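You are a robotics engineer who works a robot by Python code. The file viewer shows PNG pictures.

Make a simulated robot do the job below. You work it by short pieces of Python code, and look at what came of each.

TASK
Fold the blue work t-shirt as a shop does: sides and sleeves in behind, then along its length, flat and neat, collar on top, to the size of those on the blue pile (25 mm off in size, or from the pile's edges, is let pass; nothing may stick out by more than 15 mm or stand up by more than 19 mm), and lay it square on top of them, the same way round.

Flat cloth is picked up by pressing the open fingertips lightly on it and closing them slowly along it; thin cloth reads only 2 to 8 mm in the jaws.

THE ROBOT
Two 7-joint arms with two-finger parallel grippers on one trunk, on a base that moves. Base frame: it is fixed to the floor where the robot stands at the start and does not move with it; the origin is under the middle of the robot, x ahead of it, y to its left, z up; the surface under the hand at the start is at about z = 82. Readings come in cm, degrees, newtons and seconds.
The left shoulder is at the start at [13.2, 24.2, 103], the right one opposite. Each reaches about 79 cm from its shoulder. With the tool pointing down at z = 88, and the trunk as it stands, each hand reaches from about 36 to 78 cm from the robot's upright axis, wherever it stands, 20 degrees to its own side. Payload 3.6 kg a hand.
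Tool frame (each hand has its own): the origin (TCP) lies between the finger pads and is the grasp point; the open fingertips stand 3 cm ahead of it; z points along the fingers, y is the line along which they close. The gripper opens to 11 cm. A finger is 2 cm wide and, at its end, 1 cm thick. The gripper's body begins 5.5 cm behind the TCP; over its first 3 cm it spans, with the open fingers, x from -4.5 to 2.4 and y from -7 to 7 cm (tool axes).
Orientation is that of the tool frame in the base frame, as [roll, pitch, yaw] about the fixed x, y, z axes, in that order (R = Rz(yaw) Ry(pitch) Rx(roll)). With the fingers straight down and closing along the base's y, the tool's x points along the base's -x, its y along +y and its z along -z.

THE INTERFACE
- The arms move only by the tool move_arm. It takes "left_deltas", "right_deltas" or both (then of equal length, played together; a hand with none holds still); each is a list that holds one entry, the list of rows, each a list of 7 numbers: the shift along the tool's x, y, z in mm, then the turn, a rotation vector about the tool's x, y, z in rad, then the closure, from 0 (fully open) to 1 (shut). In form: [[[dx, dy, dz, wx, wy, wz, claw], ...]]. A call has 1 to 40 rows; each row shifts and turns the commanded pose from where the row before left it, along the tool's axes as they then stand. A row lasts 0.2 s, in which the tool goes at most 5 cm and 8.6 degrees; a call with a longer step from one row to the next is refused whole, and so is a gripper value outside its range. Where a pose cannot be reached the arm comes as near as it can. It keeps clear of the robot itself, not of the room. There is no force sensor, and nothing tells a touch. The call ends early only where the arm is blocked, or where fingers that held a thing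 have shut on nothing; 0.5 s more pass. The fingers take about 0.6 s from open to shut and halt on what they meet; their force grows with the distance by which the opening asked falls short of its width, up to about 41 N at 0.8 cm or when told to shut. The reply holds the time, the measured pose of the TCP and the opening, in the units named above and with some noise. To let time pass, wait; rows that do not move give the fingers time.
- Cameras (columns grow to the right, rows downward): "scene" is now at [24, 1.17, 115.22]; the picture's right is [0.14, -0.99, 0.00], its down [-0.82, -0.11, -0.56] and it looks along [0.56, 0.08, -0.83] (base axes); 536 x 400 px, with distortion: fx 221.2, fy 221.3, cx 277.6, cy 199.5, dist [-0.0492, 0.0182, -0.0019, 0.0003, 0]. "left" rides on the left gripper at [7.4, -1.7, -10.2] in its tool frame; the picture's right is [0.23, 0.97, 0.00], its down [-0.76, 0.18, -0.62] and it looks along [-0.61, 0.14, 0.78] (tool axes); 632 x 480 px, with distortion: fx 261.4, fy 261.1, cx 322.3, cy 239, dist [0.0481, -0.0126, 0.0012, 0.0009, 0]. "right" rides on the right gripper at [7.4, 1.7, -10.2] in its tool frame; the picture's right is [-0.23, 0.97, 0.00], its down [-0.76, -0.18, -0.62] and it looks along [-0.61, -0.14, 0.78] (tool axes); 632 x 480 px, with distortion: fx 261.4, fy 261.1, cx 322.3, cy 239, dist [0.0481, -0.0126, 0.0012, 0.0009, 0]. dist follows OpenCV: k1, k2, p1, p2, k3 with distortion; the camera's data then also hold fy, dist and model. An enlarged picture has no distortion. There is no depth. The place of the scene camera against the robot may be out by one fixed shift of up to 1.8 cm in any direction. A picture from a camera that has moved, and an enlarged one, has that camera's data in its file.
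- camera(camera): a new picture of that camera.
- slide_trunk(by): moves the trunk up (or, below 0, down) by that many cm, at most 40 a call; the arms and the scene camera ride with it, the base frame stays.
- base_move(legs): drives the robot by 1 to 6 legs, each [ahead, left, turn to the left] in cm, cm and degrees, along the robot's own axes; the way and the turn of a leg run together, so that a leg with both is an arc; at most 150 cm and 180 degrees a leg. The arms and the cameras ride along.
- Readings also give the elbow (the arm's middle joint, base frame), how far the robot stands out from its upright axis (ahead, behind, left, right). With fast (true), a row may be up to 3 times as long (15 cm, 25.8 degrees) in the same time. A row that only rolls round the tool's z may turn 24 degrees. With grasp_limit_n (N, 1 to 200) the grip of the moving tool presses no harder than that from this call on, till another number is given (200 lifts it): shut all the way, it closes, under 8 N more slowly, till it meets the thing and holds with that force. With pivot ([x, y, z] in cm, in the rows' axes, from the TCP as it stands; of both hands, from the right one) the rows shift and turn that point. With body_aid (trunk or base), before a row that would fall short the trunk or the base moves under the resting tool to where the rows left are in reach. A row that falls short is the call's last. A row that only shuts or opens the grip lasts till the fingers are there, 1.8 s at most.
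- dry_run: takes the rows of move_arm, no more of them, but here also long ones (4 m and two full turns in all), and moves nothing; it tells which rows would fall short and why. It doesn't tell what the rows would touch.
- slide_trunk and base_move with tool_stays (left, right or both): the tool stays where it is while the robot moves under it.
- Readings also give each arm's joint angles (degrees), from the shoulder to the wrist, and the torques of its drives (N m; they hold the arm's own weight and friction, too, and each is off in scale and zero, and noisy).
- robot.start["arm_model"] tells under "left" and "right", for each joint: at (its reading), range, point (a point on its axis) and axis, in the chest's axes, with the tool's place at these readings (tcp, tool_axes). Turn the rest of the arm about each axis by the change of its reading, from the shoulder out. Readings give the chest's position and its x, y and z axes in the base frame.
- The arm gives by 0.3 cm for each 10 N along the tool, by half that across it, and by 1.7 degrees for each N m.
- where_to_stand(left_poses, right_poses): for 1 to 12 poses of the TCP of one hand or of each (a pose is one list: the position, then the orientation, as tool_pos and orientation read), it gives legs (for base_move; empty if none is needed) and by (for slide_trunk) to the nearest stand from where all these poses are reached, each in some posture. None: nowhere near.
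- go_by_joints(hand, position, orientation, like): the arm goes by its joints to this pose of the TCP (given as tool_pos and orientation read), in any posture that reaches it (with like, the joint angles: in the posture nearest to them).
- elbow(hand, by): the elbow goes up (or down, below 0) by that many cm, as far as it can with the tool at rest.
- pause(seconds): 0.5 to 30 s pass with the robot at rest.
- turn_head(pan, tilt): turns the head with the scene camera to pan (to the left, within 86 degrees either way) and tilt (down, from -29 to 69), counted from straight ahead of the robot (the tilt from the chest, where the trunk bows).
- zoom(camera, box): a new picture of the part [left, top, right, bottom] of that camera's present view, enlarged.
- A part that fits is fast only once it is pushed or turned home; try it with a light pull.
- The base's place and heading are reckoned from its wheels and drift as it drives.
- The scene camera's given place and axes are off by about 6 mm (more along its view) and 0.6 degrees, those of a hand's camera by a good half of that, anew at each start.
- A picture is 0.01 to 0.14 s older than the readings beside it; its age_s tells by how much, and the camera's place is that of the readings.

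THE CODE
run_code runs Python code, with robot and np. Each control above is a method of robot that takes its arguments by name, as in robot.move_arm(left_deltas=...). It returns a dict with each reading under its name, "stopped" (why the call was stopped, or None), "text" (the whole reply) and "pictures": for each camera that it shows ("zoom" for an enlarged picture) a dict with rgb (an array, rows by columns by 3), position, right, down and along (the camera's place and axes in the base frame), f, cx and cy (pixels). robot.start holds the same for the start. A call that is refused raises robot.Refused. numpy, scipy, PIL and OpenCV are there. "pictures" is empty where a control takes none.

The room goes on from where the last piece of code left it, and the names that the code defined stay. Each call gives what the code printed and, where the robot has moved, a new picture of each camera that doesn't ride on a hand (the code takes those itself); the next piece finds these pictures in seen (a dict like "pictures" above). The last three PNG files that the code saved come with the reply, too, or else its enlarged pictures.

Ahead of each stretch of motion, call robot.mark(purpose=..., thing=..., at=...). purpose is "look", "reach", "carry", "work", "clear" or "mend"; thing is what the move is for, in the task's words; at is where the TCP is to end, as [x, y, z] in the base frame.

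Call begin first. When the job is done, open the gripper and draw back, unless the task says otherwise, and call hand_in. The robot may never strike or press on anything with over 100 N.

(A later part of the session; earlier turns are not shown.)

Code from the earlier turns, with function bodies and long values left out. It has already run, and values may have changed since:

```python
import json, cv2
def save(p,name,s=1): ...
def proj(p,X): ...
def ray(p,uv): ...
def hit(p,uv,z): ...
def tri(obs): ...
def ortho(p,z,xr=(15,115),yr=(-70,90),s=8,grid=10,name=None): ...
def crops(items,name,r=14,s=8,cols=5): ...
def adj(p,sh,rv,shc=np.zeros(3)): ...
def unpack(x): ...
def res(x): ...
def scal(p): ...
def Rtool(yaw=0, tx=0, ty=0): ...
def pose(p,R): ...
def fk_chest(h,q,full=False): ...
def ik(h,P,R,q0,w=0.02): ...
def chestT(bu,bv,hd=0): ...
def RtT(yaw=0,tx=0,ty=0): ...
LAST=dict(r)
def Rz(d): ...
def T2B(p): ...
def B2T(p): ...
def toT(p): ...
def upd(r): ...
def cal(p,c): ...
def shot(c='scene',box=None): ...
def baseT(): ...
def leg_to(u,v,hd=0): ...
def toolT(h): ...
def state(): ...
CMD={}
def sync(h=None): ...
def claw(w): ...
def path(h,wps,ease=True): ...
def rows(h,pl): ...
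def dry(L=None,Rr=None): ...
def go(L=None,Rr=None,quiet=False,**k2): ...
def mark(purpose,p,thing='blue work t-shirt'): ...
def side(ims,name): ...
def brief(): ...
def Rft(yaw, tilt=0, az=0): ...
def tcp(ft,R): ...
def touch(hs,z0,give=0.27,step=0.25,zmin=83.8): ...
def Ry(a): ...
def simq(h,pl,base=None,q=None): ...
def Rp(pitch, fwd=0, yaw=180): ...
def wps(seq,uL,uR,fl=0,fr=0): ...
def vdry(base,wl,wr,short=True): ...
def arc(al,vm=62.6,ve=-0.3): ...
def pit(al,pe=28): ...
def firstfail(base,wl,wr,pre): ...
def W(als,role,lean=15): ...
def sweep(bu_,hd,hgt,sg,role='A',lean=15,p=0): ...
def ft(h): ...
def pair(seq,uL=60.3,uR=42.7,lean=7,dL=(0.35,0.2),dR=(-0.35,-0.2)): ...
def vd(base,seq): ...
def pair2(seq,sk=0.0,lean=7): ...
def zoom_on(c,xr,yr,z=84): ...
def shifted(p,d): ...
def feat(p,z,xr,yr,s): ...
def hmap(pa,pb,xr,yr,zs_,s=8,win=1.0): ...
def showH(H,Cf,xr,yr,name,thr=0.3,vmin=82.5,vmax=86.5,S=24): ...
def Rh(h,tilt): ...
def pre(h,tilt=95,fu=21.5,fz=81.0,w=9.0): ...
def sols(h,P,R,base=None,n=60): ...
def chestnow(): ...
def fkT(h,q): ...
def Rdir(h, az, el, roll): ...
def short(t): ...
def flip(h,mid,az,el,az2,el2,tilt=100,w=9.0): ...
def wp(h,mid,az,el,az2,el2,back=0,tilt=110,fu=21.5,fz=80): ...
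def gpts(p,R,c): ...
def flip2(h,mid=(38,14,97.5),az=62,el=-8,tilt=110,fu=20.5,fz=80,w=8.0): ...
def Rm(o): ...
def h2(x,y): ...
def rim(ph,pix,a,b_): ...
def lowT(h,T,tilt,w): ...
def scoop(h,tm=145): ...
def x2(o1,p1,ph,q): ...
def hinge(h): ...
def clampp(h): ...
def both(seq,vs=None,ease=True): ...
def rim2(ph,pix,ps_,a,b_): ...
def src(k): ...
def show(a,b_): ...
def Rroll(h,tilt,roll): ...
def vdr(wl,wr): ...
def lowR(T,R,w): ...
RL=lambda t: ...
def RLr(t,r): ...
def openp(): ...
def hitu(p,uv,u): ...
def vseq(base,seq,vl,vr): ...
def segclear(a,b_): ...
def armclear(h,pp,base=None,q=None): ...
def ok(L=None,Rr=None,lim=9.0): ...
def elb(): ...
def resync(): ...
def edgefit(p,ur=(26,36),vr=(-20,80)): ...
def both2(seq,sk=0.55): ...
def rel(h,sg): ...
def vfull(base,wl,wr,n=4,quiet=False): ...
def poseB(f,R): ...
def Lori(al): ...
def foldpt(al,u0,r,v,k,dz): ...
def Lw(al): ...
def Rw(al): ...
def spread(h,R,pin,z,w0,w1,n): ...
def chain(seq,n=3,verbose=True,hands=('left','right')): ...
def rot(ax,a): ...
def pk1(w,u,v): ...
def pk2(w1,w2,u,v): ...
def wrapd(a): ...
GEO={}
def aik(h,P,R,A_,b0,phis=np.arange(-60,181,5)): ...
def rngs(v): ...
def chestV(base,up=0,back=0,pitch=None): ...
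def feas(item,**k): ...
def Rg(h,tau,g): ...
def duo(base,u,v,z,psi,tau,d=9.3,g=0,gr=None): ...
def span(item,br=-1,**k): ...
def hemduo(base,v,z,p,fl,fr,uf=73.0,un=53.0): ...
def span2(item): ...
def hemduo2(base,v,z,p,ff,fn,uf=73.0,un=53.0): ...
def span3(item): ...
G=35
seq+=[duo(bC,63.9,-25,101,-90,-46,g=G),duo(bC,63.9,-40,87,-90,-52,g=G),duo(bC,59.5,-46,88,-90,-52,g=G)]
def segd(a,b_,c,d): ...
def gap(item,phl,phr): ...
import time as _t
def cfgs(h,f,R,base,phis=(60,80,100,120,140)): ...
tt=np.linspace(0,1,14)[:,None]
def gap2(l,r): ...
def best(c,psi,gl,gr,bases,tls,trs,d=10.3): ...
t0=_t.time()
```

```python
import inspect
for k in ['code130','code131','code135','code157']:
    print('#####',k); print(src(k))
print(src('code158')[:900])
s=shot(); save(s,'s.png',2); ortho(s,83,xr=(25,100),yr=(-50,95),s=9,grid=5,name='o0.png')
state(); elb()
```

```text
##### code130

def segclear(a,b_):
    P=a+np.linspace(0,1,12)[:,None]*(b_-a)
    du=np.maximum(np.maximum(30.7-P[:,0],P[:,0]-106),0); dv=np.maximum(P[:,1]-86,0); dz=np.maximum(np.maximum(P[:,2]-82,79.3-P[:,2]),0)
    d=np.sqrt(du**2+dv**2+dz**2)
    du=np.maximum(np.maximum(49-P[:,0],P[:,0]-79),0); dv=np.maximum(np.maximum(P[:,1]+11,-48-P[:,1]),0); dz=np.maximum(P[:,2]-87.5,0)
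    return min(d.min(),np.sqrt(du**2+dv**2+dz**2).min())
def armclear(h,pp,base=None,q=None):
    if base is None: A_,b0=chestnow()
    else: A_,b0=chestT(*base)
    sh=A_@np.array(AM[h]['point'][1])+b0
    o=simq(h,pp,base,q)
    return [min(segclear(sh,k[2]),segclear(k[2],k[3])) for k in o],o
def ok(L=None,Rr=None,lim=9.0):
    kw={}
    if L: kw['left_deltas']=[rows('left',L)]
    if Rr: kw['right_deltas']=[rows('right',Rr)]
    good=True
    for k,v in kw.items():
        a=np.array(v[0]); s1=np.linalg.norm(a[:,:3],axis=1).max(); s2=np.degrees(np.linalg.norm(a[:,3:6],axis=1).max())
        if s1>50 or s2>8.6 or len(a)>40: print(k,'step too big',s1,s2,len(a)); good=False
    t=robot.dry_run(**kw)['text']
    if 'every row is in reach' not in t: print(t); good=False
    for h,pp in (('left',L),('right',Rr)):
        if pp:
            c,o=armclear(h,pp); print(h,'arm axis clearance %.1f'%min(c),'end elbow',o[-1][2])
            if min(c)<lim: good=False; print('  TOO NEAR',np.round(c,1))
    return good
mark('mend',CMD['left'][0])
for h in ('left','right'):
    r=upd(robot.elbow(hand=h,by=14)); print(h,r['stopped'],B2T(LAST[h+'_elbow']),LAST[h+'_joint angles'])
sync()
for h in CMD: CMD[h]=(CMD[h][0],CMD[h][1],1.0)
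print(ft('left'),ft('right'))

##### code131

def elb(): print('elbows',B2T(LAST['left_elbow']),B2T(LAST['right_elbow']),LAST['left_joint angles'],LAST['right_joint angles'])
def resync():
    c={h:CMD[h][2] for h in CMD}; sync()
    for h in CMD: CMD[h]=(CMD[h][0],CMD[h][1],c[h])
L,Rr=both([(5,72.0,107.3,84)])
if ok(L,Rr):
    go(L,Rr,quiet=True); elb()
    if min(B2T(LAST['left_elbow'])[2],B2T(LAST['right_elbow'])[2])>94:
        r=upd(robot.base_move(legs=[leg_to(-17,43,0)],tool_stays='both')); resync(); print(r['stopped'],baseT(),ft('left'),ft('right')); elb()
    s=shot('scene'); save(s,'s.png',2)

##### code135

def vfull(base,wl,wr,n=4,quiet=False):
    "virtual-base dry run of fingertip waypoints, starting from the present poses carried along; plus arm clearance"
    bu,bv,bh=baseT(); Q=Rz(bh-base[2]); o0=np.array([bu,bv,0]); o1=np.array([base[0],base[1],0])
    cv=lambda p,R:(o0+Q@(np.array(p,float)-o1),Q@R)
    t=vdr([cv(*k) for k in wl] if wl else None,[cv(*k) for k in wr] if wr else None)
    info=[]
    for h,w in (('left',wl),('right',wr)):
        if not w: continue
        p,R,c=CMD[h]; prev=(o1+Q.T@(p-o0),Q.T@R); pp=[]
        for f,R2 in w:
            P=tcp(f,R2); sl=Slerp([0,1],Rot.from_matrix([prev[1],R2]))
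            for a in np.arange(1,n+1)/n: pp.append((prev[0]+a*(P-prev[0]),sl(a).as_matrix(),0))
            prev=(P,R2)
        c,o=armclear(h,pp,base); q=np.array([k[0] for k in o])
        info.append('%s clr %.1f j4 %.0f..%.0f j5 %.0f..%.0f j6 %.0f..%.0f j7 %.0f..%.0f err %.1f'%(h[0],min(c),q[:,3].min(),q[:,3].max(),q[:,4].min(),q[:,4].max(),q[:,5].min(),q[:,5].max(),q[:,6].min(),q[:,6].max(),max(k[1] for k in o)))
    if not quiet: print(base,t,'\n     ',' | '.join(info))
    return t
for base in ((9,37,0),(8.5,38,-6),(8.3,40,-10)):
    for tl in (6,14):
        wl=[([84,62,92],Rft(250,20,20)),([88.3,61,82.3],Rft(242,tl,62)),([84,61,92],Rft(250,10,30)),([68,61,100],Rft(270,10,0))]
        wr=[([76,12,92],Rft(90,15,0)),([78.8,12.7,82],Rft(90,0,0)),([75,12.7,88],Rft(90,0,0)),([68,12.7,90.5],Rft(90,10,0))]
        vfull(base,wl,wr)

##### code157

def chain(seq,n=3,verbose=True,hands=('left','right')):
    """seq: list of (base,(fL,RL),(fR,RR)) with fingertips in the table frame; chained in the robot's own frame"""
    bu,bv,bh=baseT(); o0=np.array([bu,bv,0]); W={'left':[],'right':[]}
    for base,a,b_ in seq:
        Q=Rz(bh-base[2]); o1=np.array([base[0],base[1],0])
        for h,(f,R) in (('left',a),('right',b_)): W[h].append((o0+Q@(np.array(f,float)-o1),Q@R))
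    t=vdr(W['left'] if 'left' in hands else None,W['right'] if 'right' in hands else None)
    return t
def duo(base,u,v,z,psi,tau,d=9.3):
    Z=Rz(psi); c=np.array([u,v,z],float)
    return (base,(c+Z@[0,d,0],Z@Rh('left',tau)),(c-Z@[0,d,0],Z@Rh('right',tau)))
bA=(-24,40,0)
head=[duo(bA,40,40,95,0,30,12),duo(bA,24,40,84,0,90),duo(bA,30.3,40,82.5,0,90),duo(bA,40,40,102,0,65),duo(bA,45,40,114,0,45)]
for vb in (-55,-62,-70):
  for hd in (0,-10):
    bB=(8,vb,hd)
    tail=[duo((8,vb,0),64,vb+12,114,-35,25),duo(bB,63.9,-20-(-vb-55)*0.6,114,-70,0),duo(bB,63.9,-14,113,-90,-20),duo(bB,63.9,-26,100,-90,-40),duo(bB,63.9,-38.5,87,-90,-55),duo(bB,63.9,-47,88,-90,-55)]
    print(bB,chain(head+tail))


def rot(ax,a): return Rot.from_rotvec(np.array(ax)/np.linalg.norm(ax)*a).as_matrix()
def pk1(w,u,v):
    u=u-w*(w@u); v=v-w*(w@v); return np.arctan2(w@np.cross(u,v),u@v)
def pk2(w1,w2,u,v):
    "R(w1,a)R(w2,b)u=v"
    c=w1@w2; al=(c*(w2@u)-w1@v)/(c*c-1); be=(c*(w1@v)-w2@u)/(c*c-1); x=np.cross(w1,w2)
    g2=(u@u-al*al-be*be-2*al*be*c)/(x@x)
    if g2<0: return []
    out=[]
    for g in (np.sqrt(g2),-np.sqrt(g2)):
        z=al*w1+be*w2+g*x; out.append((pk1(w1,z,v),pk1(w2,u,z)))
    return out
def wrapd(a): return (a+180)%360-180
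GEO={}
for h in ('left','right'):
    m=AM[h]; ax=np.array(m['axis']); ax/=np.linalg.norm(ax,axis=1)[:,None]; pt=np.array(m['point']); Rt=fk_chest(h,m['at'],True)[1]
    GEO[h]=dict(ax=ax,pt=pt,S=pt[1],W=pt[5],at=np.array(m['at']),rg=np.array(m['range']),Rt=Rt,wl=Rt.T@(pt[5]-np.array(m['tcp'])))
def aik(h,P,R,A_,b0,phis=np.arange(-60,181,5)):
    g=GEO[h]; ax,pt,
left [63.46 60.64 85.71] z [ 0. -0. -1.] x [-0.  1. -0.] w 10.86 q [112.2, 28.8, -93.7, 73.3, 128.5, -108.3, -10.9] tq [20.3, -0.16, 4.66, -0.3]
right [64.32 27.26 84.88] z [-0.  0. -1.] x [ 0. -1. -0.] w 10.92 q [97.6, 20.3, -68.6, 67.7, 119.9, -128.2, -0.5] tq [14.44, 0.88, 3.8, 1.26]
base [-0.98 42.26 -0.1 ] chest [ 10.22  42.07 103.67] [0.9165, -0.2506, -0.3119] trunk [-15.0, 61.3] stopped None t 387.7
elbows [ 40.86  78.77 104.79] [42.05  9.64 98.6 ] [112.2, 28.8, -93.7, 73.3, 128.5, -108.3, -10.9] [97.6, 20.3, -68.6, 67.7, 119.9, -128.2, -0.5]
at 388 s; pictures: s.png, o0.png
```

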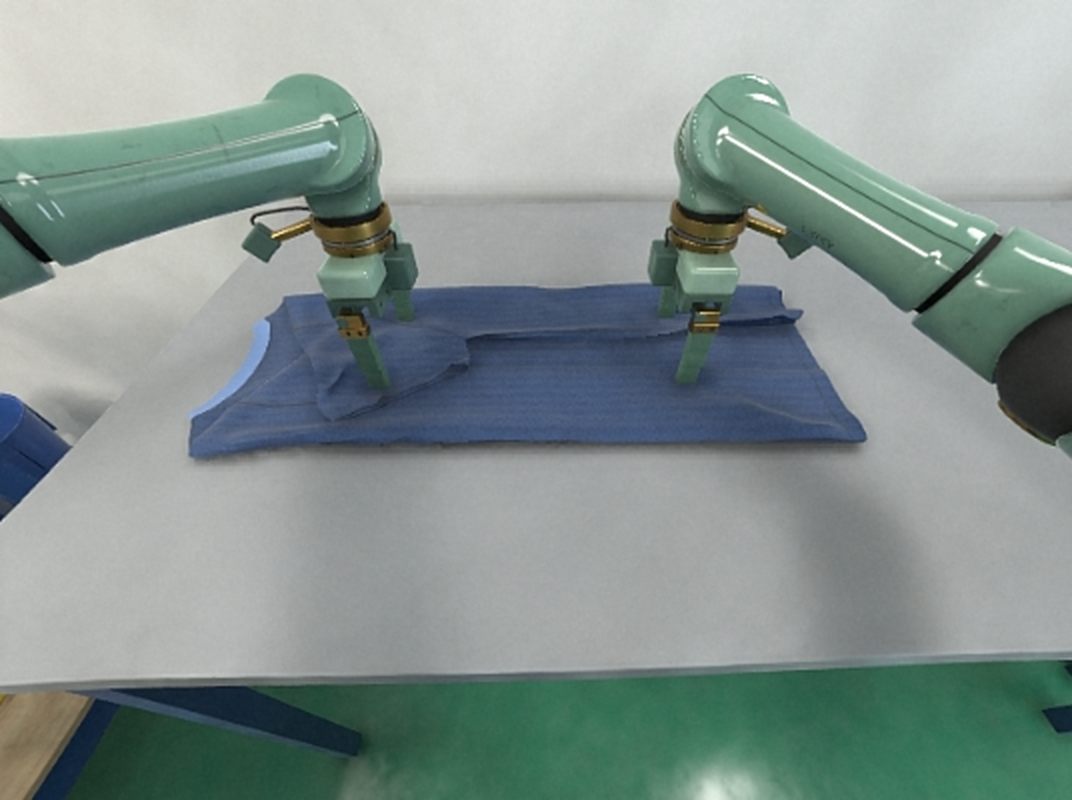

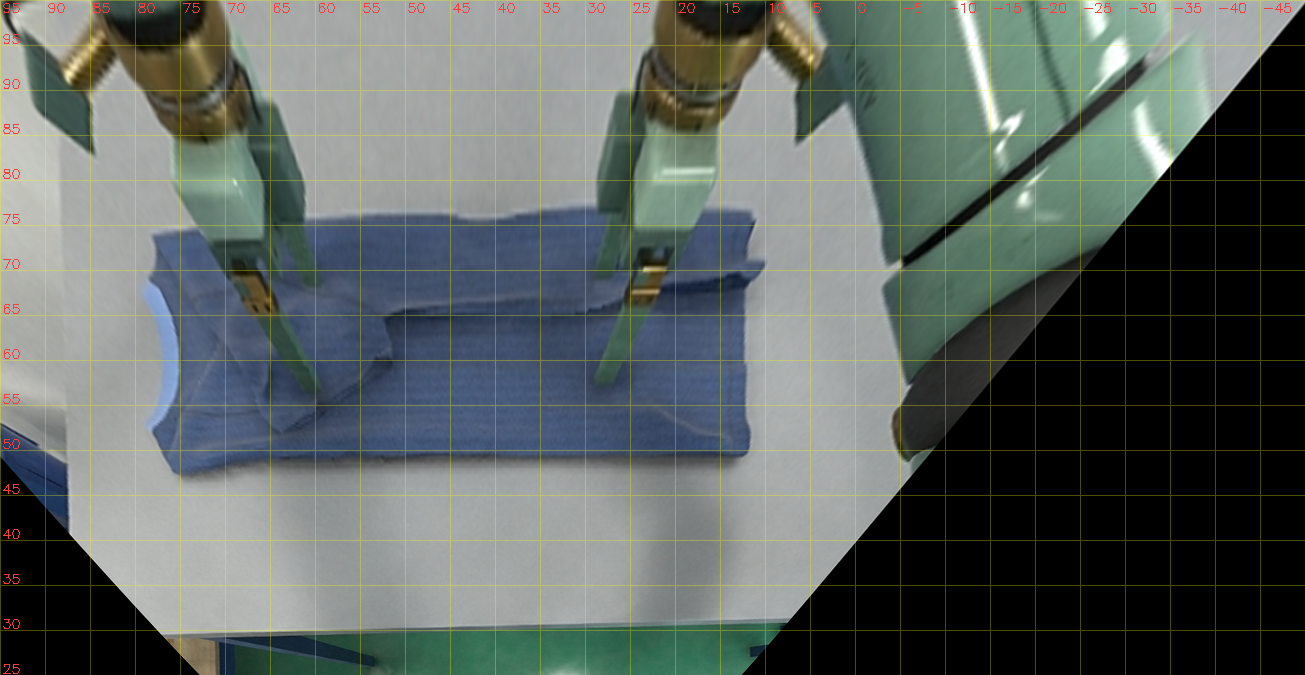

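```python
l=shot('left'); rr=shot('right'); side([l['rgb'],rr['rgb']],'h.png')
z1=shot('scene',[330,120,470,240]); z2=shot('scene',[80,120,250,240]); side([z2['rgb'],z1['rgb']],'z.png')
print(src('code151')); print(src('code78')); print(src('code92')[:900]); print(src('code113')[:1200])
```

```text
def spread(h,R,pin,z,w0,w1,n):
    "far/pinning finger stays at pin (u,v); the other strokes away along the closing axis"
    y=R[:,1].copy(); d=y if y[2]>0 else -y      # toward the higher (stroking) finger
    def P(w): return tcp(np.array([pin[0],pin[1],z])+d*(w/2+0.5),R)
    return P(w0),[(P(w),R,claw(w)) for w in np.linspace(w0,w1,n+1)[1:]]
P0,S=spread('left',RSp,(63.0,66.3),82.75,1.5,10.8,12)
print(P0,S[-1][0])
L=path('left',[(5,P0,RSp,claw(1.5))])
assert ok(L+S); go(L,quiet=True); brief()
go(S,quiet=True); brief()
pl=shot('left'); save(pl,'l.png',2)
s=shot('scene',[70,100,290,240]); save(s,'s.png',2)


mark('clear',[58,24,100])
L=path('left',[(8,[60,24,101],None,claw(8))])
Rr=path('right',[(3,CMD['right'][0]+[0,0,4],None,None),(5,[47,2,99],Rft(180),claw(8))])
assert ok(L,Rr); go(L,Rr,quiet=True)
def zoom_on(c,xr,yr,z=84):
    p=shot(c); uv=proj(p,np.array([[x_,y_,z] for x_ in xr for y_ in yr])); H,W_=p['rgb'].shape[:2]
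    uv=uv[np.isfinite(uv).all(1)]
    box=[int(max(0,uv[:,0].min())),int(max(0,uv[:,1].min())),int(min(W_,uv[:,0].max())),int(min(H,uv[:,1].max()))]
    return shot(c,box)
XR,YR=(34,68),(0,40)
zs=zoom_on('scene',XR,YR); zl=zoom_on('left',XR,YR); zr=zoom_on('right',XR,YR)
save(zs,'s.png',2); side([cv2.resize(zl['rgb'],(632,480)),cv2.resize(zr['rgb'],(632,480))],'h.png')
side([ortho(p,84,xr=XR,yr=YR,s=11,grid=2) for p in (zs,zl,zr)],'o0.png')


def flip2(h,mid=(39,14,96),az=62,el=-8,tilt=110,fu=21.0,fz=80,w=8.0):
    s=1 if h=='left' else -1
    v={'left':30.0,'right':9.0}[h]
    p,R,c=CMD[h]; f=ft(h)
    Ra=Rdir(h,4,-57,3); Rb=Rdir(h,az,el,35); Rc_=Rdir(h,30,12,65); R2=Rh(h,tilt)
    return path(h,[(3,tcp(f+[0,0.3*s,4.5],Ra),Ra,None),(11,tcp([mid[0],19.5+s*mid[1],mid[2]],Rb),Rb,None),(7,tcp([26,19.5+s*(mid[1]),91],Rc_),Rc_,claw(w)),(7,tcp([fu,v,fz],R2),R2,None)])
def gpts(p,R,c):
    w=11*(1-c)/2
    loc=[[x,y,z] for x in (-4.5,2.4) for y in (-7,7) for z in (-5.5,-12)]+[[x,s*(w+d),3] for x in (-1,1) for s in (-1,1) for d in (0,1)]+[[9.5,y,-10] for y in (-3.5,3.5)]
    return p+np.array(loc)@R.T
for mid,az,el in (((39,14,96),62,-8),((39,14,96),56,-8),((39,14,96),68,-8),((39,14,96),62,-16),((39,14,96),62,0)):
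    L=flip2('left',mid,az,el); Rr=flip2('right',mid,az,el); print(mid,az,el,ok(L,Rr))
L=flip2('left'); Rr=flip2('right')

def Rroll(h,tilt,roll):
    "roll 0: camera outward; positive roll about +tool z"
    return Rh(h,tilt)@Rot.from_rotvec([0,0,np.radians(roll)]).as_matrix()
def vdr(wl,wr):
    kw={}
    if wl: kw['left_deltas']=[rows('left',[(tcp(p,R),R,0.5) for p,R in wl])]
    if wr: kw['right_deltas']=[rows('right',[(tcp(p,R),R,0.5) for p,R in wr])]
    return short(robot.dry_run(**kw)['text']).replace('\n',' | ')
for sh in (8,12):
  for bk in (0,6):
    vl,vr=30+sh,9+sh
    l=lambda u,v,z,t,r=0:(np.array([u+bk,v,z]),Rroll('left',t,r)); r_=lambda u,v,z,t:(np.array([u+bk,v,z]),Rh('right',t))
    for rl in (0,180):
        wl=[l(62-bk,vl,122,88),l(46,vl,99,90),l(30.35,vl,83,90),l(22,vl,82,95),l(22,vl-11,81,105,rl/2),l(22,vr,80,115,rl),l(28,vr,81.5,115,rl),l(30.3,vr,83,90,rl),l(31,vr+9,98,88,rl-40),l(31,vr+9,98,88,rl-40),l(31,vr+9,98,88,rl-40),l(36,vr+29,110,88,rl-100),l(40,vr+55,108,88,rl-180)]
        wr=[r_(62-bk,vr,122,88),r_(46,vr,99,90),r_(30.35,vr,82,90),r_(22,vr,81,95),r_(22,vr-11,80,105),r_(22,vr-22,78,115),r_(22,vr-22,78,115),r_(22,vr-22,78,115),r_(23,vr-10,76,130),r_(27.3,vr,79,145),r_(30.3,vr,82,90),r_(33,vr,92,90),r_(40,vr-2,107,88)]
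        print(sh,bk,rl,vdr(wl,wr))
at 388 s; pictures: h.png, z.png
```

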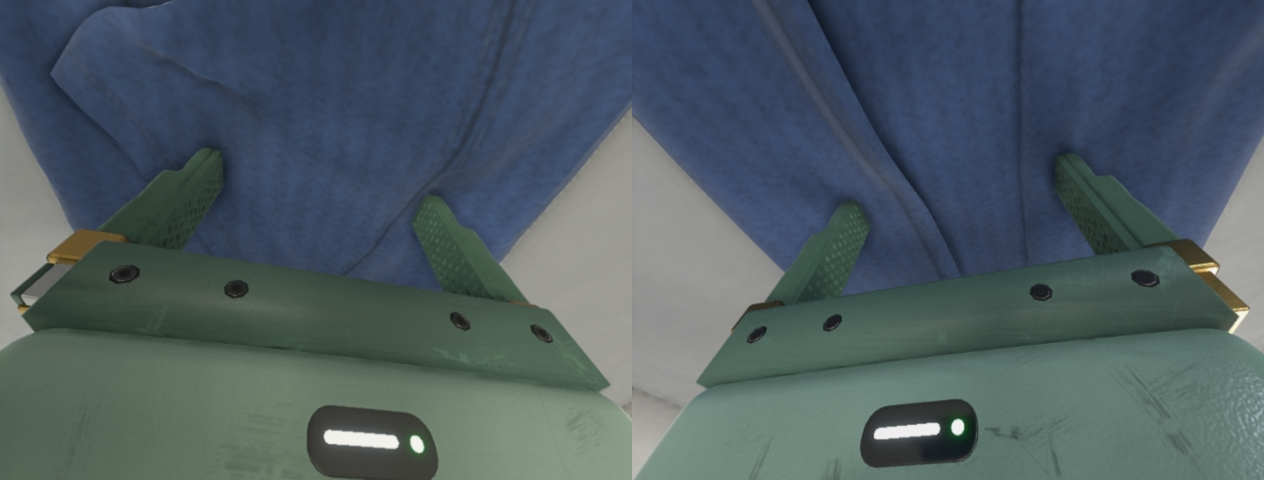

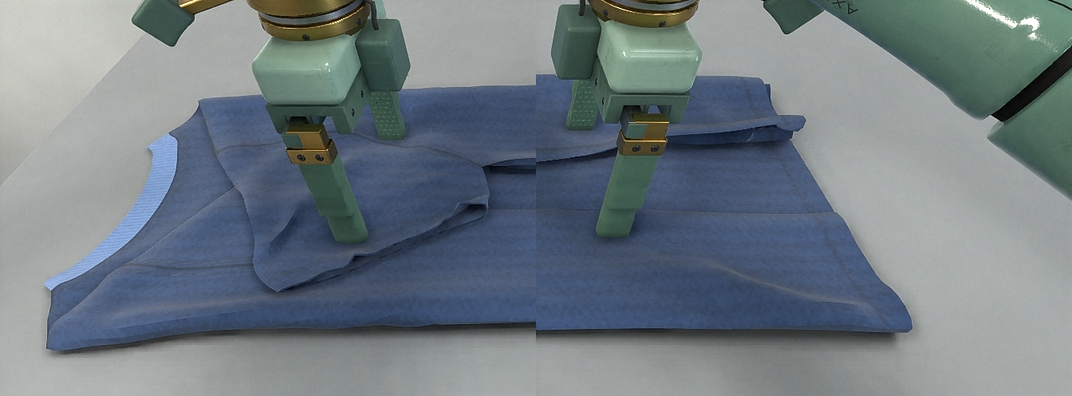

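```python
def pair(base,v,z,p,ff,fn,uf,un): return (base,([un,v,z],Rp(p,fn,180)),([uf,v,z],Rp(p,ff,180)))
offs=(-30,-20,-10,0,10,20,30)
def span4(item):
    base,a,b_=item; A_,b0=chestV(base); res=[]
    for h,(f,R) in (('left',a),('right',b_)):
        sh=A_@GEO[h]['S']+b0
        o=[int(x[0]) for x in aik(h,tcp(f,R),R,A_,b0,np.arange(10,151,10)) if x[1][5]<0 and min(segclear(sh,x[2]),segclear(x[2],x[3]))>8]
        res.append('%d~%d'%(min(o),max(o)) if o else '-')
    return '%7s/%-7s'%tuple(res)
print('offsets',offs)
for v,z,p,ff,fn in [(14,82.3,0,5,5),(30,97,10,10,10),(44,109,20,18,18),(62,96,30,10,10),(76,84,30,5,5),(76,82.3,0,5,5),(62,104,0,15,15),(45,117,0,25,25),(45,121,0,25,25),(45,121,0,35,30),(-12,121,-15,30,25),(-12,121,0,30,25),(-28,104,-30,15,15),(-43,87,-30,5,5),(-43,87,-45,5,5),(-43,87,-55,5,5)]:
    print('%-24s'%str((v,z,p,ff,fn)),' '.join(span4(pair((8,v+o,0),v,z,p,ff,fn,73.5,52)) for o in offs))
```

```text
offsets (-30, -20, -10, 0, 10, 20, 30)
(14, 82.3, 0, 5, 5)       60~140/-        70~130/-        70~150/-        60~150/10~140   60~150/40~140        -/40~140        -/40~130 
(30, 97, 10, 10, 10)      70~130/-        70~130/-        70~120/-        70~140/60~140   70~150/70~140   80~150/70~140        -/70~130 
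(44, 109, 20, 18, 18)          -/-        70~110/-        70~130/-        70~120/-        70~140/90~140   80~140/90~150        -/80~140 
(62, 96, 30, 10, 10)      50~110/-        40~120/-        40~130/-        40~130/-        40~150/100~150  40~150/90~150        -/90~140 
(76, 84, 30, 5, 5)        50~130/-        40~140/-        30~130/-        30~150/-        20~150/80~150   30~150/80~140        -/80~140 
(76, 82.3, 0, 5, 5)       60~140/-        70~130/-        70~150/-        60~150/10~140   60~150/40~140        -/40~140        -/40~130 
(62, 104, 0, 15, 15)      80~130/-        90~130/-        90~120/-        90~140/50~130   90~140/60~140        -/60~140        -/60~130 
(45, 117, 0, 25, 25)           -/-             -/-             -/-             -/40~130  110~130/70~130        -/60~130        -/60~120 
(45, 121, 0, 25, 25)           -/-             -/-             -/-             -/-             -/60~120        -/60~120        -/60~110 
(45, 121, 0, 35, 30)           -/-             -/-             -/-             -/30~140  110~130/60~140        -/60~120        -/50~110 
(-12, 121, -15, 30, 25)        -/-             -/-             -/-             -/10~130        -/40~120        -/40~110        -/40~100 
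(-12, 121, 0, 30, 25)          -/-             -/-             -/-             -/-             -/60~130        -/60~130        -/50~120 
(-28, 104, -30, 15, 15)  120~130/-       130~130/-             -/20~130        -/20~120        -/30~120        -/30~110        -/30~90  
(-43, 87, -30, 5, 5)     100~130/-       100~150/-       100~150/10~120  110~150/20~120        -/30~120        -/30~110        -/40~110 
(-43, 87, -45, 5, 5)     110~140/-       120~150/30~150  130~150/20~150        -/40~140        -/40~100        -/40~100        -/30~80  
(-43, 87, -55, 5, 5)     120~140/-       130~150/10~150        -/40~100        -/50~100        -/50~90         -/50~80         -/30~120
at 388 s; pictures: none, as the robot has not moved
```

```python
offs=(-15,-10,-5,0,5,10,15,20)
print('offsets',offs)
for bu_ in (8,):
  for v,z,p,ff,fn in [(45,119,0,25,35),(45,119,0,30,40),(45,119,0,35,45),(45,119,-10,30,40),(45,119,-20,30,40),(-16,113,-15,25,35),(-22,108,-20,20,30),(-28,102,-25,15,25),(-28,102,-25,20,25),(-35,95,-35,10,15),(-43,87,-40,10,10),(-43,87,-50,10,10),(-43,87,-50,20,10)]:
    print('%-24s'%str((v,z,p,ff,fn)),' '.join(span4(pair((bu_,v+o,0),v,z,p,ff,fn,73.5,52)) for o in offs))
print('fixed base during laying')
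for vb,hd in ((-30,0),(-36,0),(-42,0),(-48,0),(-30,-15),(-36,-15),(-36,15),(-42,15),(-48,15)):
    print(vb,hd,' '.join(span4(pair((8,vb,hd),v,z,p,ff,fn,73.5,52)) for v,z,p,ff,fn in [(-12,119,-10,35,45),(-16,113,-15,30,35),(-22,108,-20,25,30),(-28,102,-25,20,25),(-35,95,-35,10,15),(-43,87,-35,10,10),(-43,87,-45,10,10)]))
```

```text
offsets (-15, -10, -5, 0, 5, 10, 15, 20)
(45, 119, 0, 25, 35)     110~130/-       110~120/-       110~120/-       110~130/-       110~130/50~130  110~130/60~130  110~130/70~120        -/70~120 
(45, 119, 0, 30, 40)     100~130/-       110~120/-       110~120/-       110~130/30~140  110~130/60~140  110~130/60~140  110~130/60~140        -/60~130 
(45, 119, 0, 35, 45)     100~140/-       110~120/-       110~120/70~140  110~130/40~150  110~130/60~150  110~130/60~140  110~130/60~130        -/60~120 
(45, 119, -10, 30, 40)         -/-       120~120/-       120~130/50~130  120~130/20~130  120~130/50~130  120~130/50~130        -/50~130        -/50~120 
(45, 119, -20, 30, 40)         -/-             -/-             -/20~130        -/20~130        -/30~130  140~140/40~120        -/40~120        -/40~110 
(-16, 113, -15, 25, 35)  120~120/-       120~130/60~130  120~130/30~130  120~130/30~130  120~140/40~130  120~140/50~130        -/50~130        -/50~120 
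(-22, 108, -20, 20, 30)  120~120/-       120~130/30~130  130~140/20~130  130~140/30~130  130~140/40~130  130~150/40~130        -/40~120        -/40~120 
(-28, 102, -25, 15, 25)  120~130/50~130  120~140/20~130  120~140/10~130  120~150/20~130  130~150/30~130  130~130/30~120        -/30~120        -/30~110 
(-28, 102, -25, 20, 25)  120~130/40~140  120~140/20~140  120~140/10~140  120~150/20~140  130~150/20~130  130~130/30~130        -/30~130        -/30~120 
(-35, 95, -35, 10, 15)   120~150/20~120  120~150/10~120  130~150/10~120  140~140/10~120        -/20~120        -/30~110        -/30~110        -/40~110 
(-43, 87, -40, 10, 10)   110~150/10~120  120~150/30~120  120~150/40~120  120~140/40~120        -/50~120        -/50~120        -/50~110        -/40~110 
(-43, 87, -50, 10, 10)   130~150/30~120  130~150/40~140  140~140/50~110        -/50~110        -/50~110        -/50~100        -/50~100        -/50~100 
(-43, 87, -50, 20, 10)   130~150/50~150  130~150/50~150  140~140/60~140        -/60~140        -/60~120        -/60~110        -/60~110        -/60~140 
fixed base during laying
-30 0 110~140/-       120~120/-       120~130/30~140  120~140/10~140        -/20~120        -/40~120        -/50~110 
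-36 0  90~140/-       110~140/-       120~130/50~140  120~140/20~140  140~150/10~120        -/40~120        -/50~110 
-42 0  70~130/-       100~140/-       110~130/-       120~130/40~140  130~150/10~120  110~140/40~130        -/50~120 
-48 0  60~120/-        80~130/-       100~140/-       110~120/-       120~150/20~120  110~150/30~130  130~150/40~120 
-30 -15 120~140/-       140~140/-             -/-       140~140/50~130        -/10~150        -/10~110        -/10~140 
-36 -15  90~120/-       120~140/-       140~140/-       130~130/-             -/30~150  120~140/10~150        -/10~140 
-36 15  90~120/-       100~120/30~150  110~140/40~150  110~150/30~140        -/30~130        -/50~130        -/60~120 
-42 15  70~130/-        90~120/-       100~130/20~150  110~140/20~150  120~150/20~130        -/50~130        -/60~120 
-48 15  60~130/-        80~130/-       100~120/40~140  100~140/10~150  120~150/10~130  110~110/50~130        -/60~120
at 388 s; pictures: none, as the robot has not moved
```

```python
print(GEO['left']['rg'].T, GEO['right']['rg'].T)
def sp1(h,base,f,R,br,**k):
    A_,b0=chestV(base,**k); sh=A_@GEO[h]['S']+b0
    o=[int(x[0]) for x in aik(h,tcp(f,R),R,A_,b0,np.arange(0,151,10)) if x[1][5]*br>0 and min(segclear(sh,x[2]),segclear(x[2],x[3]))>8]
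    return '%-8s'%('%d~%d'%(min(o),max(o)) if o else '-')
seqp=[(10,14,82.3,0,5),(10,44,109,20,18),(10,76,84,30,5),(10,76,82.3,0,5),(5,45,119,0,25),(5,45,119,0,40),(0,-16,113,-15,30),(0,-28,102,-25,20),(0,-43,87,-40,10),(-10,-43,87,-40,10),(0,-43,87,-55,10),(-10,-43,87,-55,10)]
print(seqp)
for h,u in (('left',52),('right',73.5)):
  for yaw in (180,0):
    for br in (-1,1):
        print(h,yaw,br,' '.join(sp1(h,(8,v+o,0),[u,v,z],Rp(p,f,yaw),br) for o,v,z,p,f in seqp))
print(robot.start['text'][:1500])
```

```text
[[ -66.  -23. -147.    2. -164. -164. -172.]
 [ 170.  147.  147.  144.  164.  164.  172.]] [[ -66.  -23. -147.    2. -164. -164. -172.]
 [ 170.  147.  147.  144.  164.  164.  172.]]
[(10, 14, 82.3, 0, 5), (10, 44, 109, 20, 18), (10, 76, 84, 30, 5), (10, 76, 82.3, 0, 5), (5, 45, 119, 0, 25), (5, 45, 119, 0, 40), (0, -16, 113, -15, 30), (0, -28, 102, -25, 20), (0, -43, 87, -40, 10), (-10, -43, 87, -40, 10), (0, -43, 87, -55, 10), (-10, -43, 87, -55, 10)]
left 180 -1 60~150   70~140   20~150   60~150   -        110~130  130~130  130~150  120~140  120~150  -        140~150 
left 180 1 70~150   70~140   20~150   70~150   110~130  110~130  120~130  120~150  110~140  110~150  -        130~150 
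left 0 -1 60~150   70~140   20~150   60~150   -        110~130  130~130  130~150  120~140  120~150  -        140~150 
left 0 1 70~150   70~140   20~150   70~150   110~130  110~130  120~130  120~150  110~140  110~150  -        130~150 
right 180 -1 40~140   90~140   80~150   40~140   50~130   60~140   30~140   20~140   40~120   30~120   60~110   50~110  
right 180 1 40~140   100~150  100~150  40~140   50~150   80~140   30~150   20~150   40~140   30~150   60~140   50~140  
right 0 -1 40~140   90~140   80~150   40~140   50~130   60~140   30~140   20~140   40~120   30~120   60~140   50~140  
right 0 1 40~140   100~110  130~150  40~140   50~100   100~140  30~150   20~150   40~130   30~140   60~140   50~140  
t: 0.0
left_tool_pos: [32.97, 24.9, 115.32]
left_orientation: [-179.5, 0.3, -179.9]
left_gripper_width: 11.0
left_joint angles: [164.9, 55.9, -88.3, 115.5, -102.4, 155.0, -172.6]
left_joint torques: [9.42, -6.15, 3.53, -2.8, 0.11, 0.24, 0.0]
left_elbow: [24.1, 48.4, 119.59]
right_tool_pos: [47.05, -6.82, 107.19]
right_orientation: [-179.8, -0.4, 179.8]
right_gripper_width: 11.0
right_joint angles: [143.7, 22.6, -91.3, 95.6, -98.2, 122.7, -146.9]
right_joint torques: [12.22, 1.5, 5.64, -2.73, 0.1, 0.1, 0.05]
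right_elbow: [37.59, -33.51, 120.29]
trunk travel left (down, up): [-14.9, 61.4]
robot x, y, heading: [0.2, -0.33, 0.2]
stands out: [52.0, 27.0, 55.0, 39.0]
chest position: [11.36, 0.0, 103.57]
chest axes: [[0.9494, 0.0, -0.3142], [0.0, 1.0, -0.0001], [0.3142, 0.0001, 0.9494]]
head pan, tilt: [7.8, 55.8]
at 388 s; pictures: none, as the robot has not moved
```

```python
def okA(h,base,f,R,need=2):
    A_,b0=chestV(base); sh=A_@GEO[h]['S']+b0
    o=[int(x[0]) for x in aik(h,tcp(f,R),R,A_,b0,np.arange(60,151,15)) if x[1][5]<0 and min(segclear(sh,x[2]),segclear(x[2],x[3]))>9]
    return len(o)>=need
pth=[(13.5,82.3,0,8,8),(20,91,0,14,12),(27,100,0,22,20),(34,108,0,28,28),(41,112,0,32,32),(48,112,0,32,32),(55,107,5,30,28),(62,100,10,26,22),(69,92,15,22,16),(76.5,84,20,18,10),(76.5,82.3,0,8,8)]
t0=_t.time()
for hd in (-10,0,10,20,30):
    for vb in (10,18,26,34,42,50,58,66,74):
        print(hd,vb,' '.join(('L' if okA('left',(8,vb,hd),[52.5,v,z],Rp(p,fn,180)) else '.')+('R' if okA('right',(8,vb,hd),[72.5,v,z],Rp(p,ff,180)) else '.') for v,z,p,ff,fn in pth))
    print()
print(_t.time()-t0)
```

```text
-10 10 L. L. L. L. L. L. L. L. L. .. L.
-10 18 LR LR L. L. L. L. L. L. L. L. L.
-10 26 LR LR LR L. L. L. L. L. L. L. L.
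-10 34 LR LR LR LR .. L. L. L. L. L. L.
-10 42 .R LR LR LR .R L. L. L. L. L. L.
-10 50 .R .R LR LR LR .R L. L. .. L. ..
-10 58 .R .R .R LR LR LR LR L. .. .. ..
-10 66 .R .R .R .R .R LR LR LR L. .. L.
-10 74 .. .R .R .R .R .R LR LR LR L. L.

0 10 LR LR L. L. L. L. L. L. L. L. L.
0 18 LR LR LR L. L. L. L. L. L. L. L.
0 26 LR LR LR LR L. L. L. L. L. L. L.
0 34 .R LR LR LR LR L. L. L. L. L. L.
0 42 .R .R LR LR LR LR L. L. L. L. L.
0 50 .R .R .R LR LR LR LR L. L. L. L.
0 58 .R .R .R .R LR LR LR LR L. L. L.
0 66 .R .R .R .R .R .R LR LR LR L. L.
0 74 .. .R .R .R .R .R LR LR LR LR LR

10 10 LR LR LR L. L. L. L. L. L. L. L.
10 18 LR LR LR LR L. L. L. L. L. L. L.
10 26 .R LR LR LR LR L. L. L. L. L. L.
10 34 .R .R LR LR LR LR L. L. L. L. L.
10 42 .R .R .R LR LR LR LR L. L. L. L.
10 50 .R .R .R .R LR LR LR LR L. L. L.
10 58 .R .R .R .R .R LR LR LR LR L. LR
10 66 .R .R .R .R .R .R LR LR LR LR LR
10 74 .R .R .R .R .R .R .R LR LR LR LR

20 10 LR LR LR LR L. L. L. L. L. L. L.
20 18 .R LR LR LR LR L. L. L. L. L. L.
20 26 .R .R LR LR LR LR L. L. L. L. L.
20 34 .R .R .R LR LR LR LR L. L. L. L.
20 42 .R .R .R .R LR LR LR LR L. L. L.
20 50 .R .R .R .R .R LR LR LR LR L. L.
20 58 .R .R .R .R .R .R LR LR LR LR LR
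20 66 .R .R .R .R .R .R .R LR LR LR LR
20 74 .. .R .R .R .R .R .R .R LR LR LR

30 10 LR LR LR LR L. L. L. L. L. .. L.
30 18 .R LR LR LR LR LR L. L. L. L. L.
30 26 .R .R LR LR LR LR LR L. L. L. L.
30 34 .R .R .R LR LR LR LR LR L. L. L.
30 42 .R .R .R .R LR LR LR LR LR L. L.
30 50 .R .R .R .R .R .R LR LR LR LR LR
30 58 .R .R .R .R .R .R .R LR LR LR LR
30 66 .R .R .R .R .R .R .R .R LR LR LR
30 74 .. .R .R .R .R .R .R .R .R LR .R

6.6788170337677
at 388 s; pictures: none, as the robot has not moved
```

```python
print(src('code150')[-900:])
RSR=Rft(90,4,180); print(RSR[:,1],RSR[:,2])
pl_,pr_=CMD['left'][0],CMD['right'][0]
L=path('left',[(3,pl_+[0,0,4],None,None),(12,[46,54,97],Rp(0,3,0),claw(3.2))])
Rr=path('right',[(3,pr_+[0,0,4],None,None),(12,[63.4,35.8,92],RSR,claw(1.5))])
print(ok(L,Rr))
```

```text
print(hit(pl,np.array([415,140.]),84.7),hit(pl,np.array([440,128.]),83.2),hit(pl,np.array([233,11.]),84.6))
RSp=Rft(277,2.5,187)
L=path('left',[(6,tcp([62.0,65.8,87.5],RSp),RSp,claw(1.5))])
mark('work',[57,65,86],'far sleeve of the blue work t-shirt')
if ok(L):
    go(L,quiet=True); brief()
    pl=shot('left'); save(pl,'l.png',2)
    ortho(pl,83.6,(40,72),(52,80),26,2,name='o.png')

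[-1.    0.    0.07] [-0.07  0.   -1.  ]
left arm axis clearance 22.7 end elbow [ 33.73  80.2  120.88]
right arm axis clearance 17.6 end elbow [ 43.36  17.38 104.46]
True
at 388 s; pictures: scene
```

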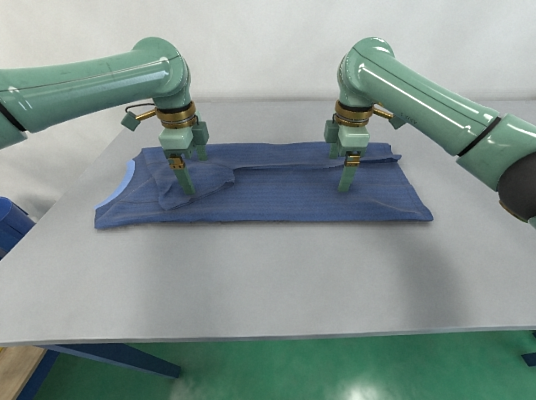

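```python
mark('reach',[72.4,15.5,92],'hem of the blue work t-shirt')
go(L,Rr,quiet=True); elb()
r=upd(robot.base_move(legs=[leg_to(8,22,0)])); resync(); print(r['stopped']); state(); elb(); print(LAST['stands out'])
s=shot(); save(s,'s.png',2); ortho(s,82.6,xr=(25,95),yr=(-50,85),s=9,grid=5,name='o0.png')
l=shot('left'); rr=shot('right'); side([l['rgb'],rr['rgb']],'h.png')
```

```text
elbows [ 33.89  80.38 120.59] [ 43.48  17.29 104.6 ] [149.4, 31.8, -113.3, 114.5, 146.5, -91.6, 99.9] [109.6, 6.4, -74.5, 54.2, 135.2, -135.1, 8.1]
None
left [55.16 33.85 96.92] z [ 0.05 -0.   -1.  ] x [-1.   -0.   -0.05] w 3.15 q [149.4, 31.7, -113.2, 114.5, 146.5, -91.5, 99.8] tq [16.89, -0.3, 5.45, -2.16]
right [72.6  15.63 91.88] z [-0.07 -0.   -1.  ] x [ 0.01 -1.    0.  ] w 1.51 q [109.6, 6.4, -74.4, 54.2, 135.2, -135.1, 8.1] tq [18.33, 0.41, 4.82, 1.71]
base [ 8.28 21.57  0.2 ] chest [ 19.44  21.73 103.64] [0.9169, -0.247, -0.3136] trunk [-15.0, 61.3] stopped None t 393.9
elbows [ 42.94  60.17 120.61] [ 52.66  -3.02 104.62] [149.4, 31.7, -113.2, 114.5, 146.5, -91.5, 99.8] [109.6, 6.4, -74.4, 54.2, 135.2, -135.1, 8.1]
[71.0, 31.0, 45.0, 32.0]
at 394 s; pictures: scene, s.png, o0.png, h.png
```

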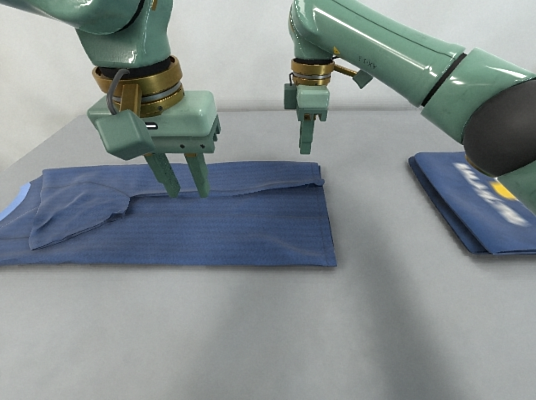

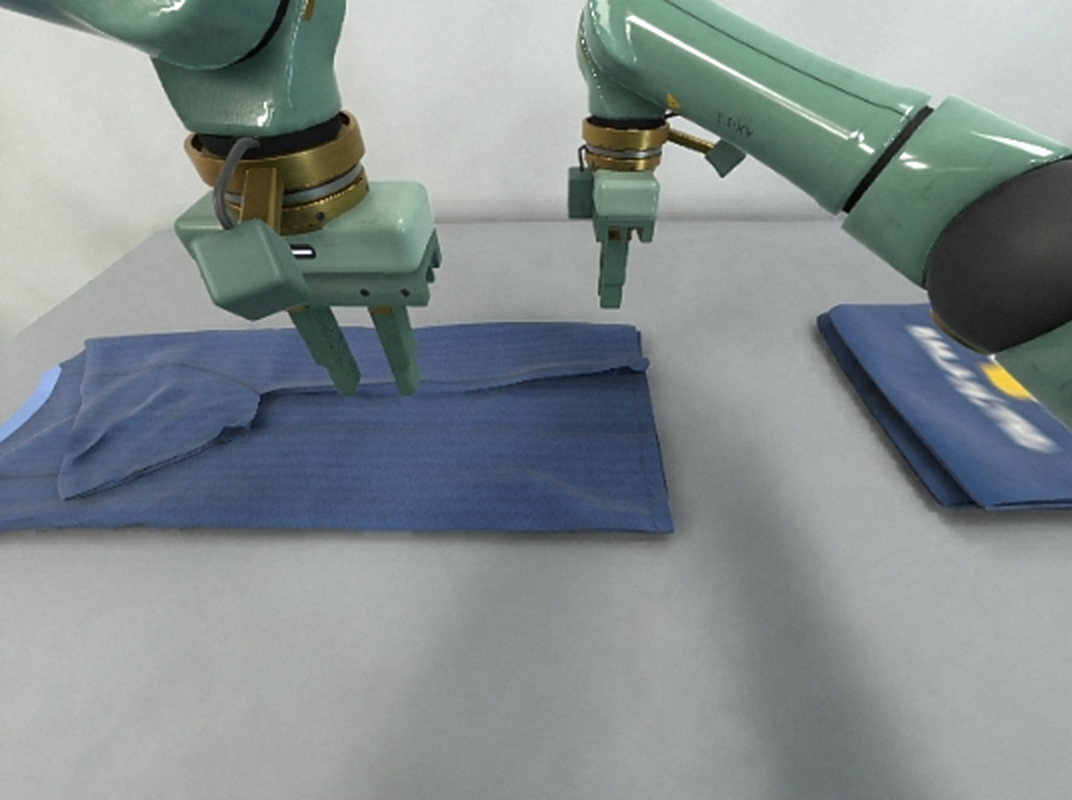

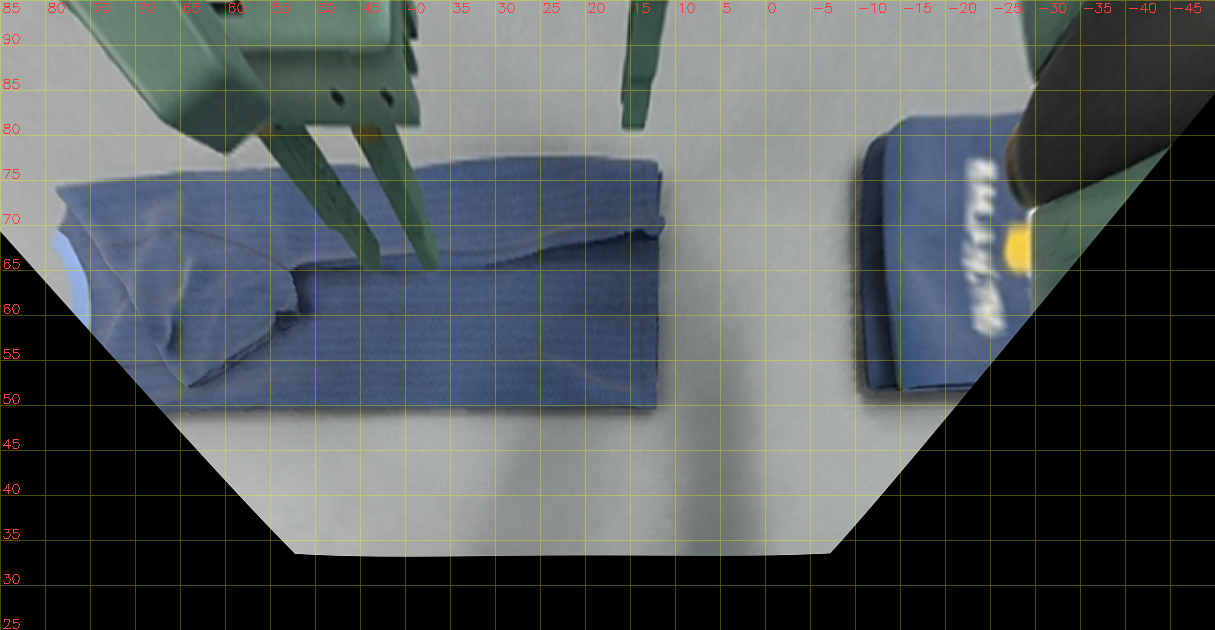

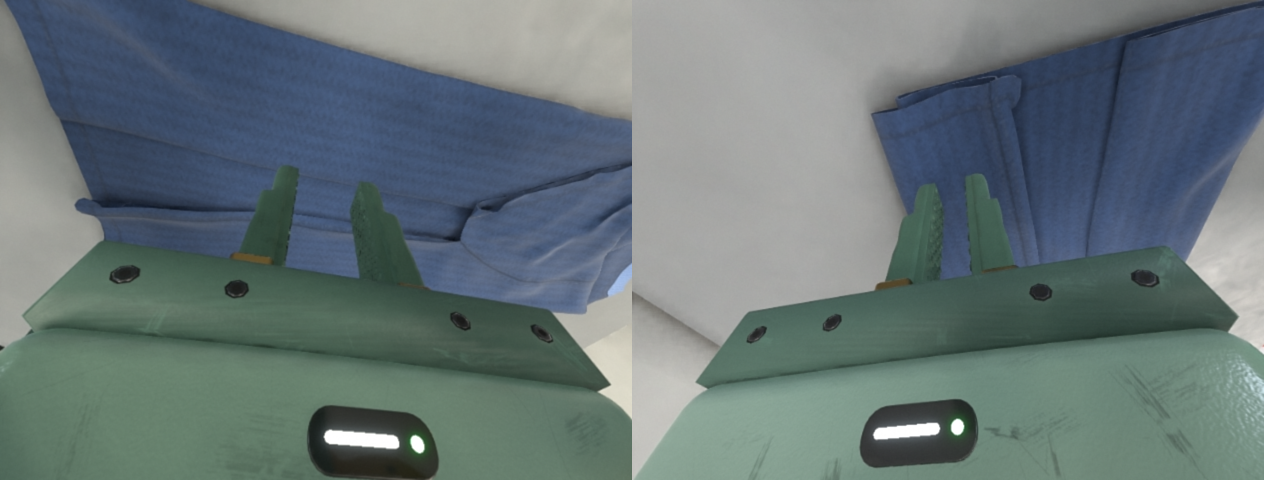

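```python
zr=shot('right',[210,40,470,240]); zs=shot('scene',[250,140,350,215]); zl=shot('left',[40,130,240,280])
save(zr,'r.png',1); side([cv2.resize(zs['rgb'],(640,480)),cv2.resize(zl['rgb'],(640,480))],'z.png')
print(zr['rgb'].shape,zs['rgb'].shape,zl['rgb'].shape)
ortho(rr,82.4,xr=(46,80),yr=(6,34),s=24,grid=2,name='o0.png')
```

```text
(479, 632, 3) (396, 536, 3) (479, 632, 3)
at 394 s; pictures: r.png, z.png, o0.png
```

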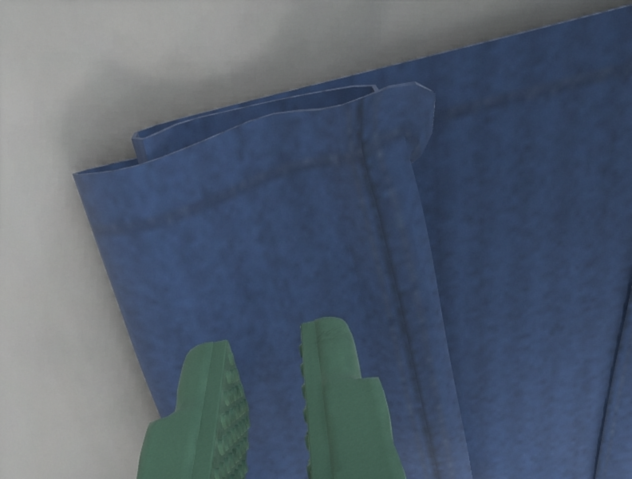

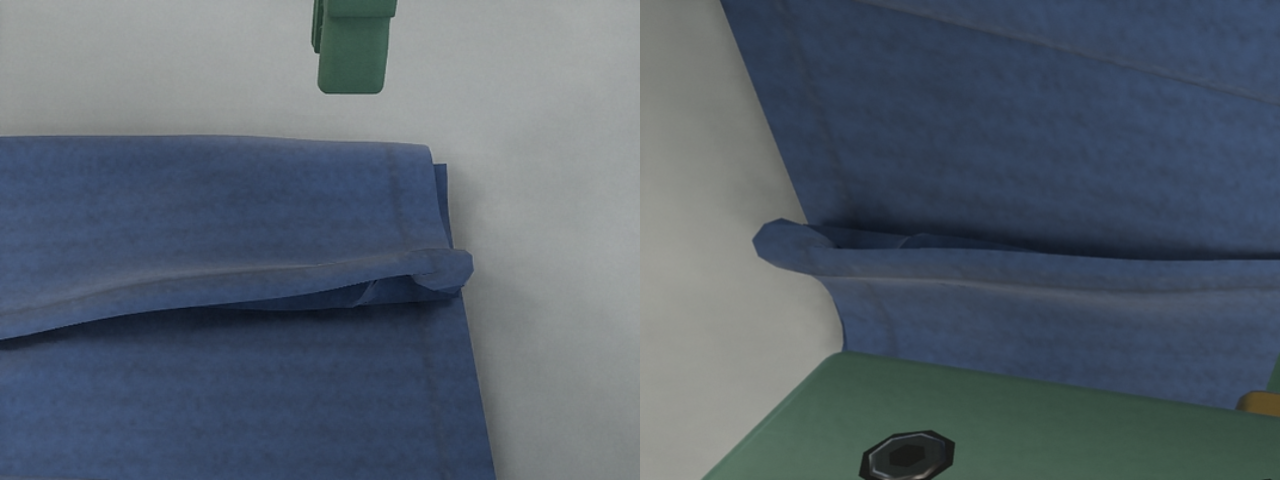

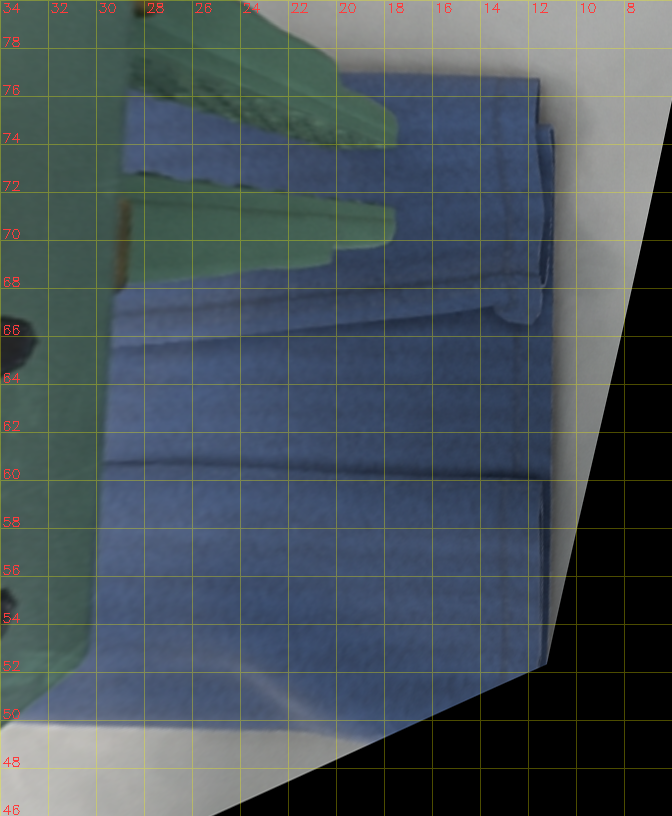

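```python
k=536/640
print('ear',tri([(zs,np.array([468*k,258*396/480])),(zl,np.array([(760-640)*632/640,228.])),(zr,np.array([428.,88.]))]))
print('seam top',tri([(zs,np.array([400*k,250*396/480])),(zl,np.array([(832-640)*632/640,280.])),(zr,np.array([362.,150.]))]))
print('far corner',tri([(zs,np.array([429*k,147*396/480])),(zr,np.array([75.,174.]))]))
print('inner corner',tri([(zs,np.array([446*k,164*396/480])),(zr,np.array([134.,137.]))]))
print(hit(l,np.array([48.,100.]),82.3),hit(l,np.array([20.,20.]),82.3))
```

```text
ear (array([67.34, 11.66, 84.81]), [array([7.7, 8.4]), array([-3.8,  6.7]), array([-3.5, 17.8])])
seam top (array([69.06, 13.15, 84.13]), [array([19.8, -0.6]), array([ 6.6, -6.6]), array([-3.8, 30.5])])
far corner (array([76.68, 11.68, 82.61]), [array([3.1, 1.5]), array([-0.2,  6.3])])
inner corner (array([74.72, 11.22, 83.24]), [array([6.3, 2.5]), array([-0.5, 13. ])])
[58.66 11.03 82.3 ] [53.27 11.39 82.3 ]
at 394 s; pictures: none, as the robot has not moved
```

```python
pin=(74.2,14.0)
P0,S=spread('right',RSR,pin,82.25,1.5,10.0,10)
Rr=path('right',[(7,P0,RSR,claw(1.5))])
mark('work',P0,'side flap of the blue work t-shirt')
if ok(None,Rr+S):
    go(None,Rr,quiet=True); brief()
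    for zz in (82.05,81.85,81.7):
        if toolT('right')[0][2]-CMD['right'][0][2]>=0.16: break
        P0,S=spread('right',RSR,pin,zz,1.5,10.0,10)
        go(None,path('right',[(1,P0,RSR,None)]),quiet=True); brief()
    zr=shot('right',[210,40,470,240]); zs=shot('scene',[250,140,350,215]); side([cv2.resize(zs['rgb'],(640,480)),cv2.resize(zr['rgb'],(640,480))],'z.png')
```

```text
right arm axis clearance 12.9 end elbow [ 52.05  -8.05 100.02]
l z=96.90 cmd=96.92 w=3.15 tq=[16.99, -1.06, 5.49, -2.22, 0.1, 0.21] | r z=85.34 cmd=85.33 w=1.51 tq=[18.63, -0.02, 5.01, 1.91, 0.17, 0.03]
l z=96.91 cmd=96.92 w=3.15 tq=[16.86, -0.68, 5.45, -2.24, 0.08, 0.25] | r z=85.16 cmd=85.13 w=1.51 tq=[17.79, -0.19, 4.82, 1.6, -0.01, 0.1]
l z=96.92 cmd=96.92 w=3.15 tq=[16.71, -0.55, 5.43, -2.28, 0.07, 0.24] | r z=85.05 cmd=84.93 w=1.51 tq=[17.64, 0.75, 5.1, 1.64, 0.13, 0.15]
l z=96.92 cmd=96.92 w=3.15 tq=[16.57, -0.48, 5.53, -2.15, 0.07, 0.22] | r z=84.99 cmd=84.78 w=1.51 tq=[16.17, 0.47, 4.42, 2.01, 0.08, 0.14]
at 397 s; pictures: scene, z.png
```

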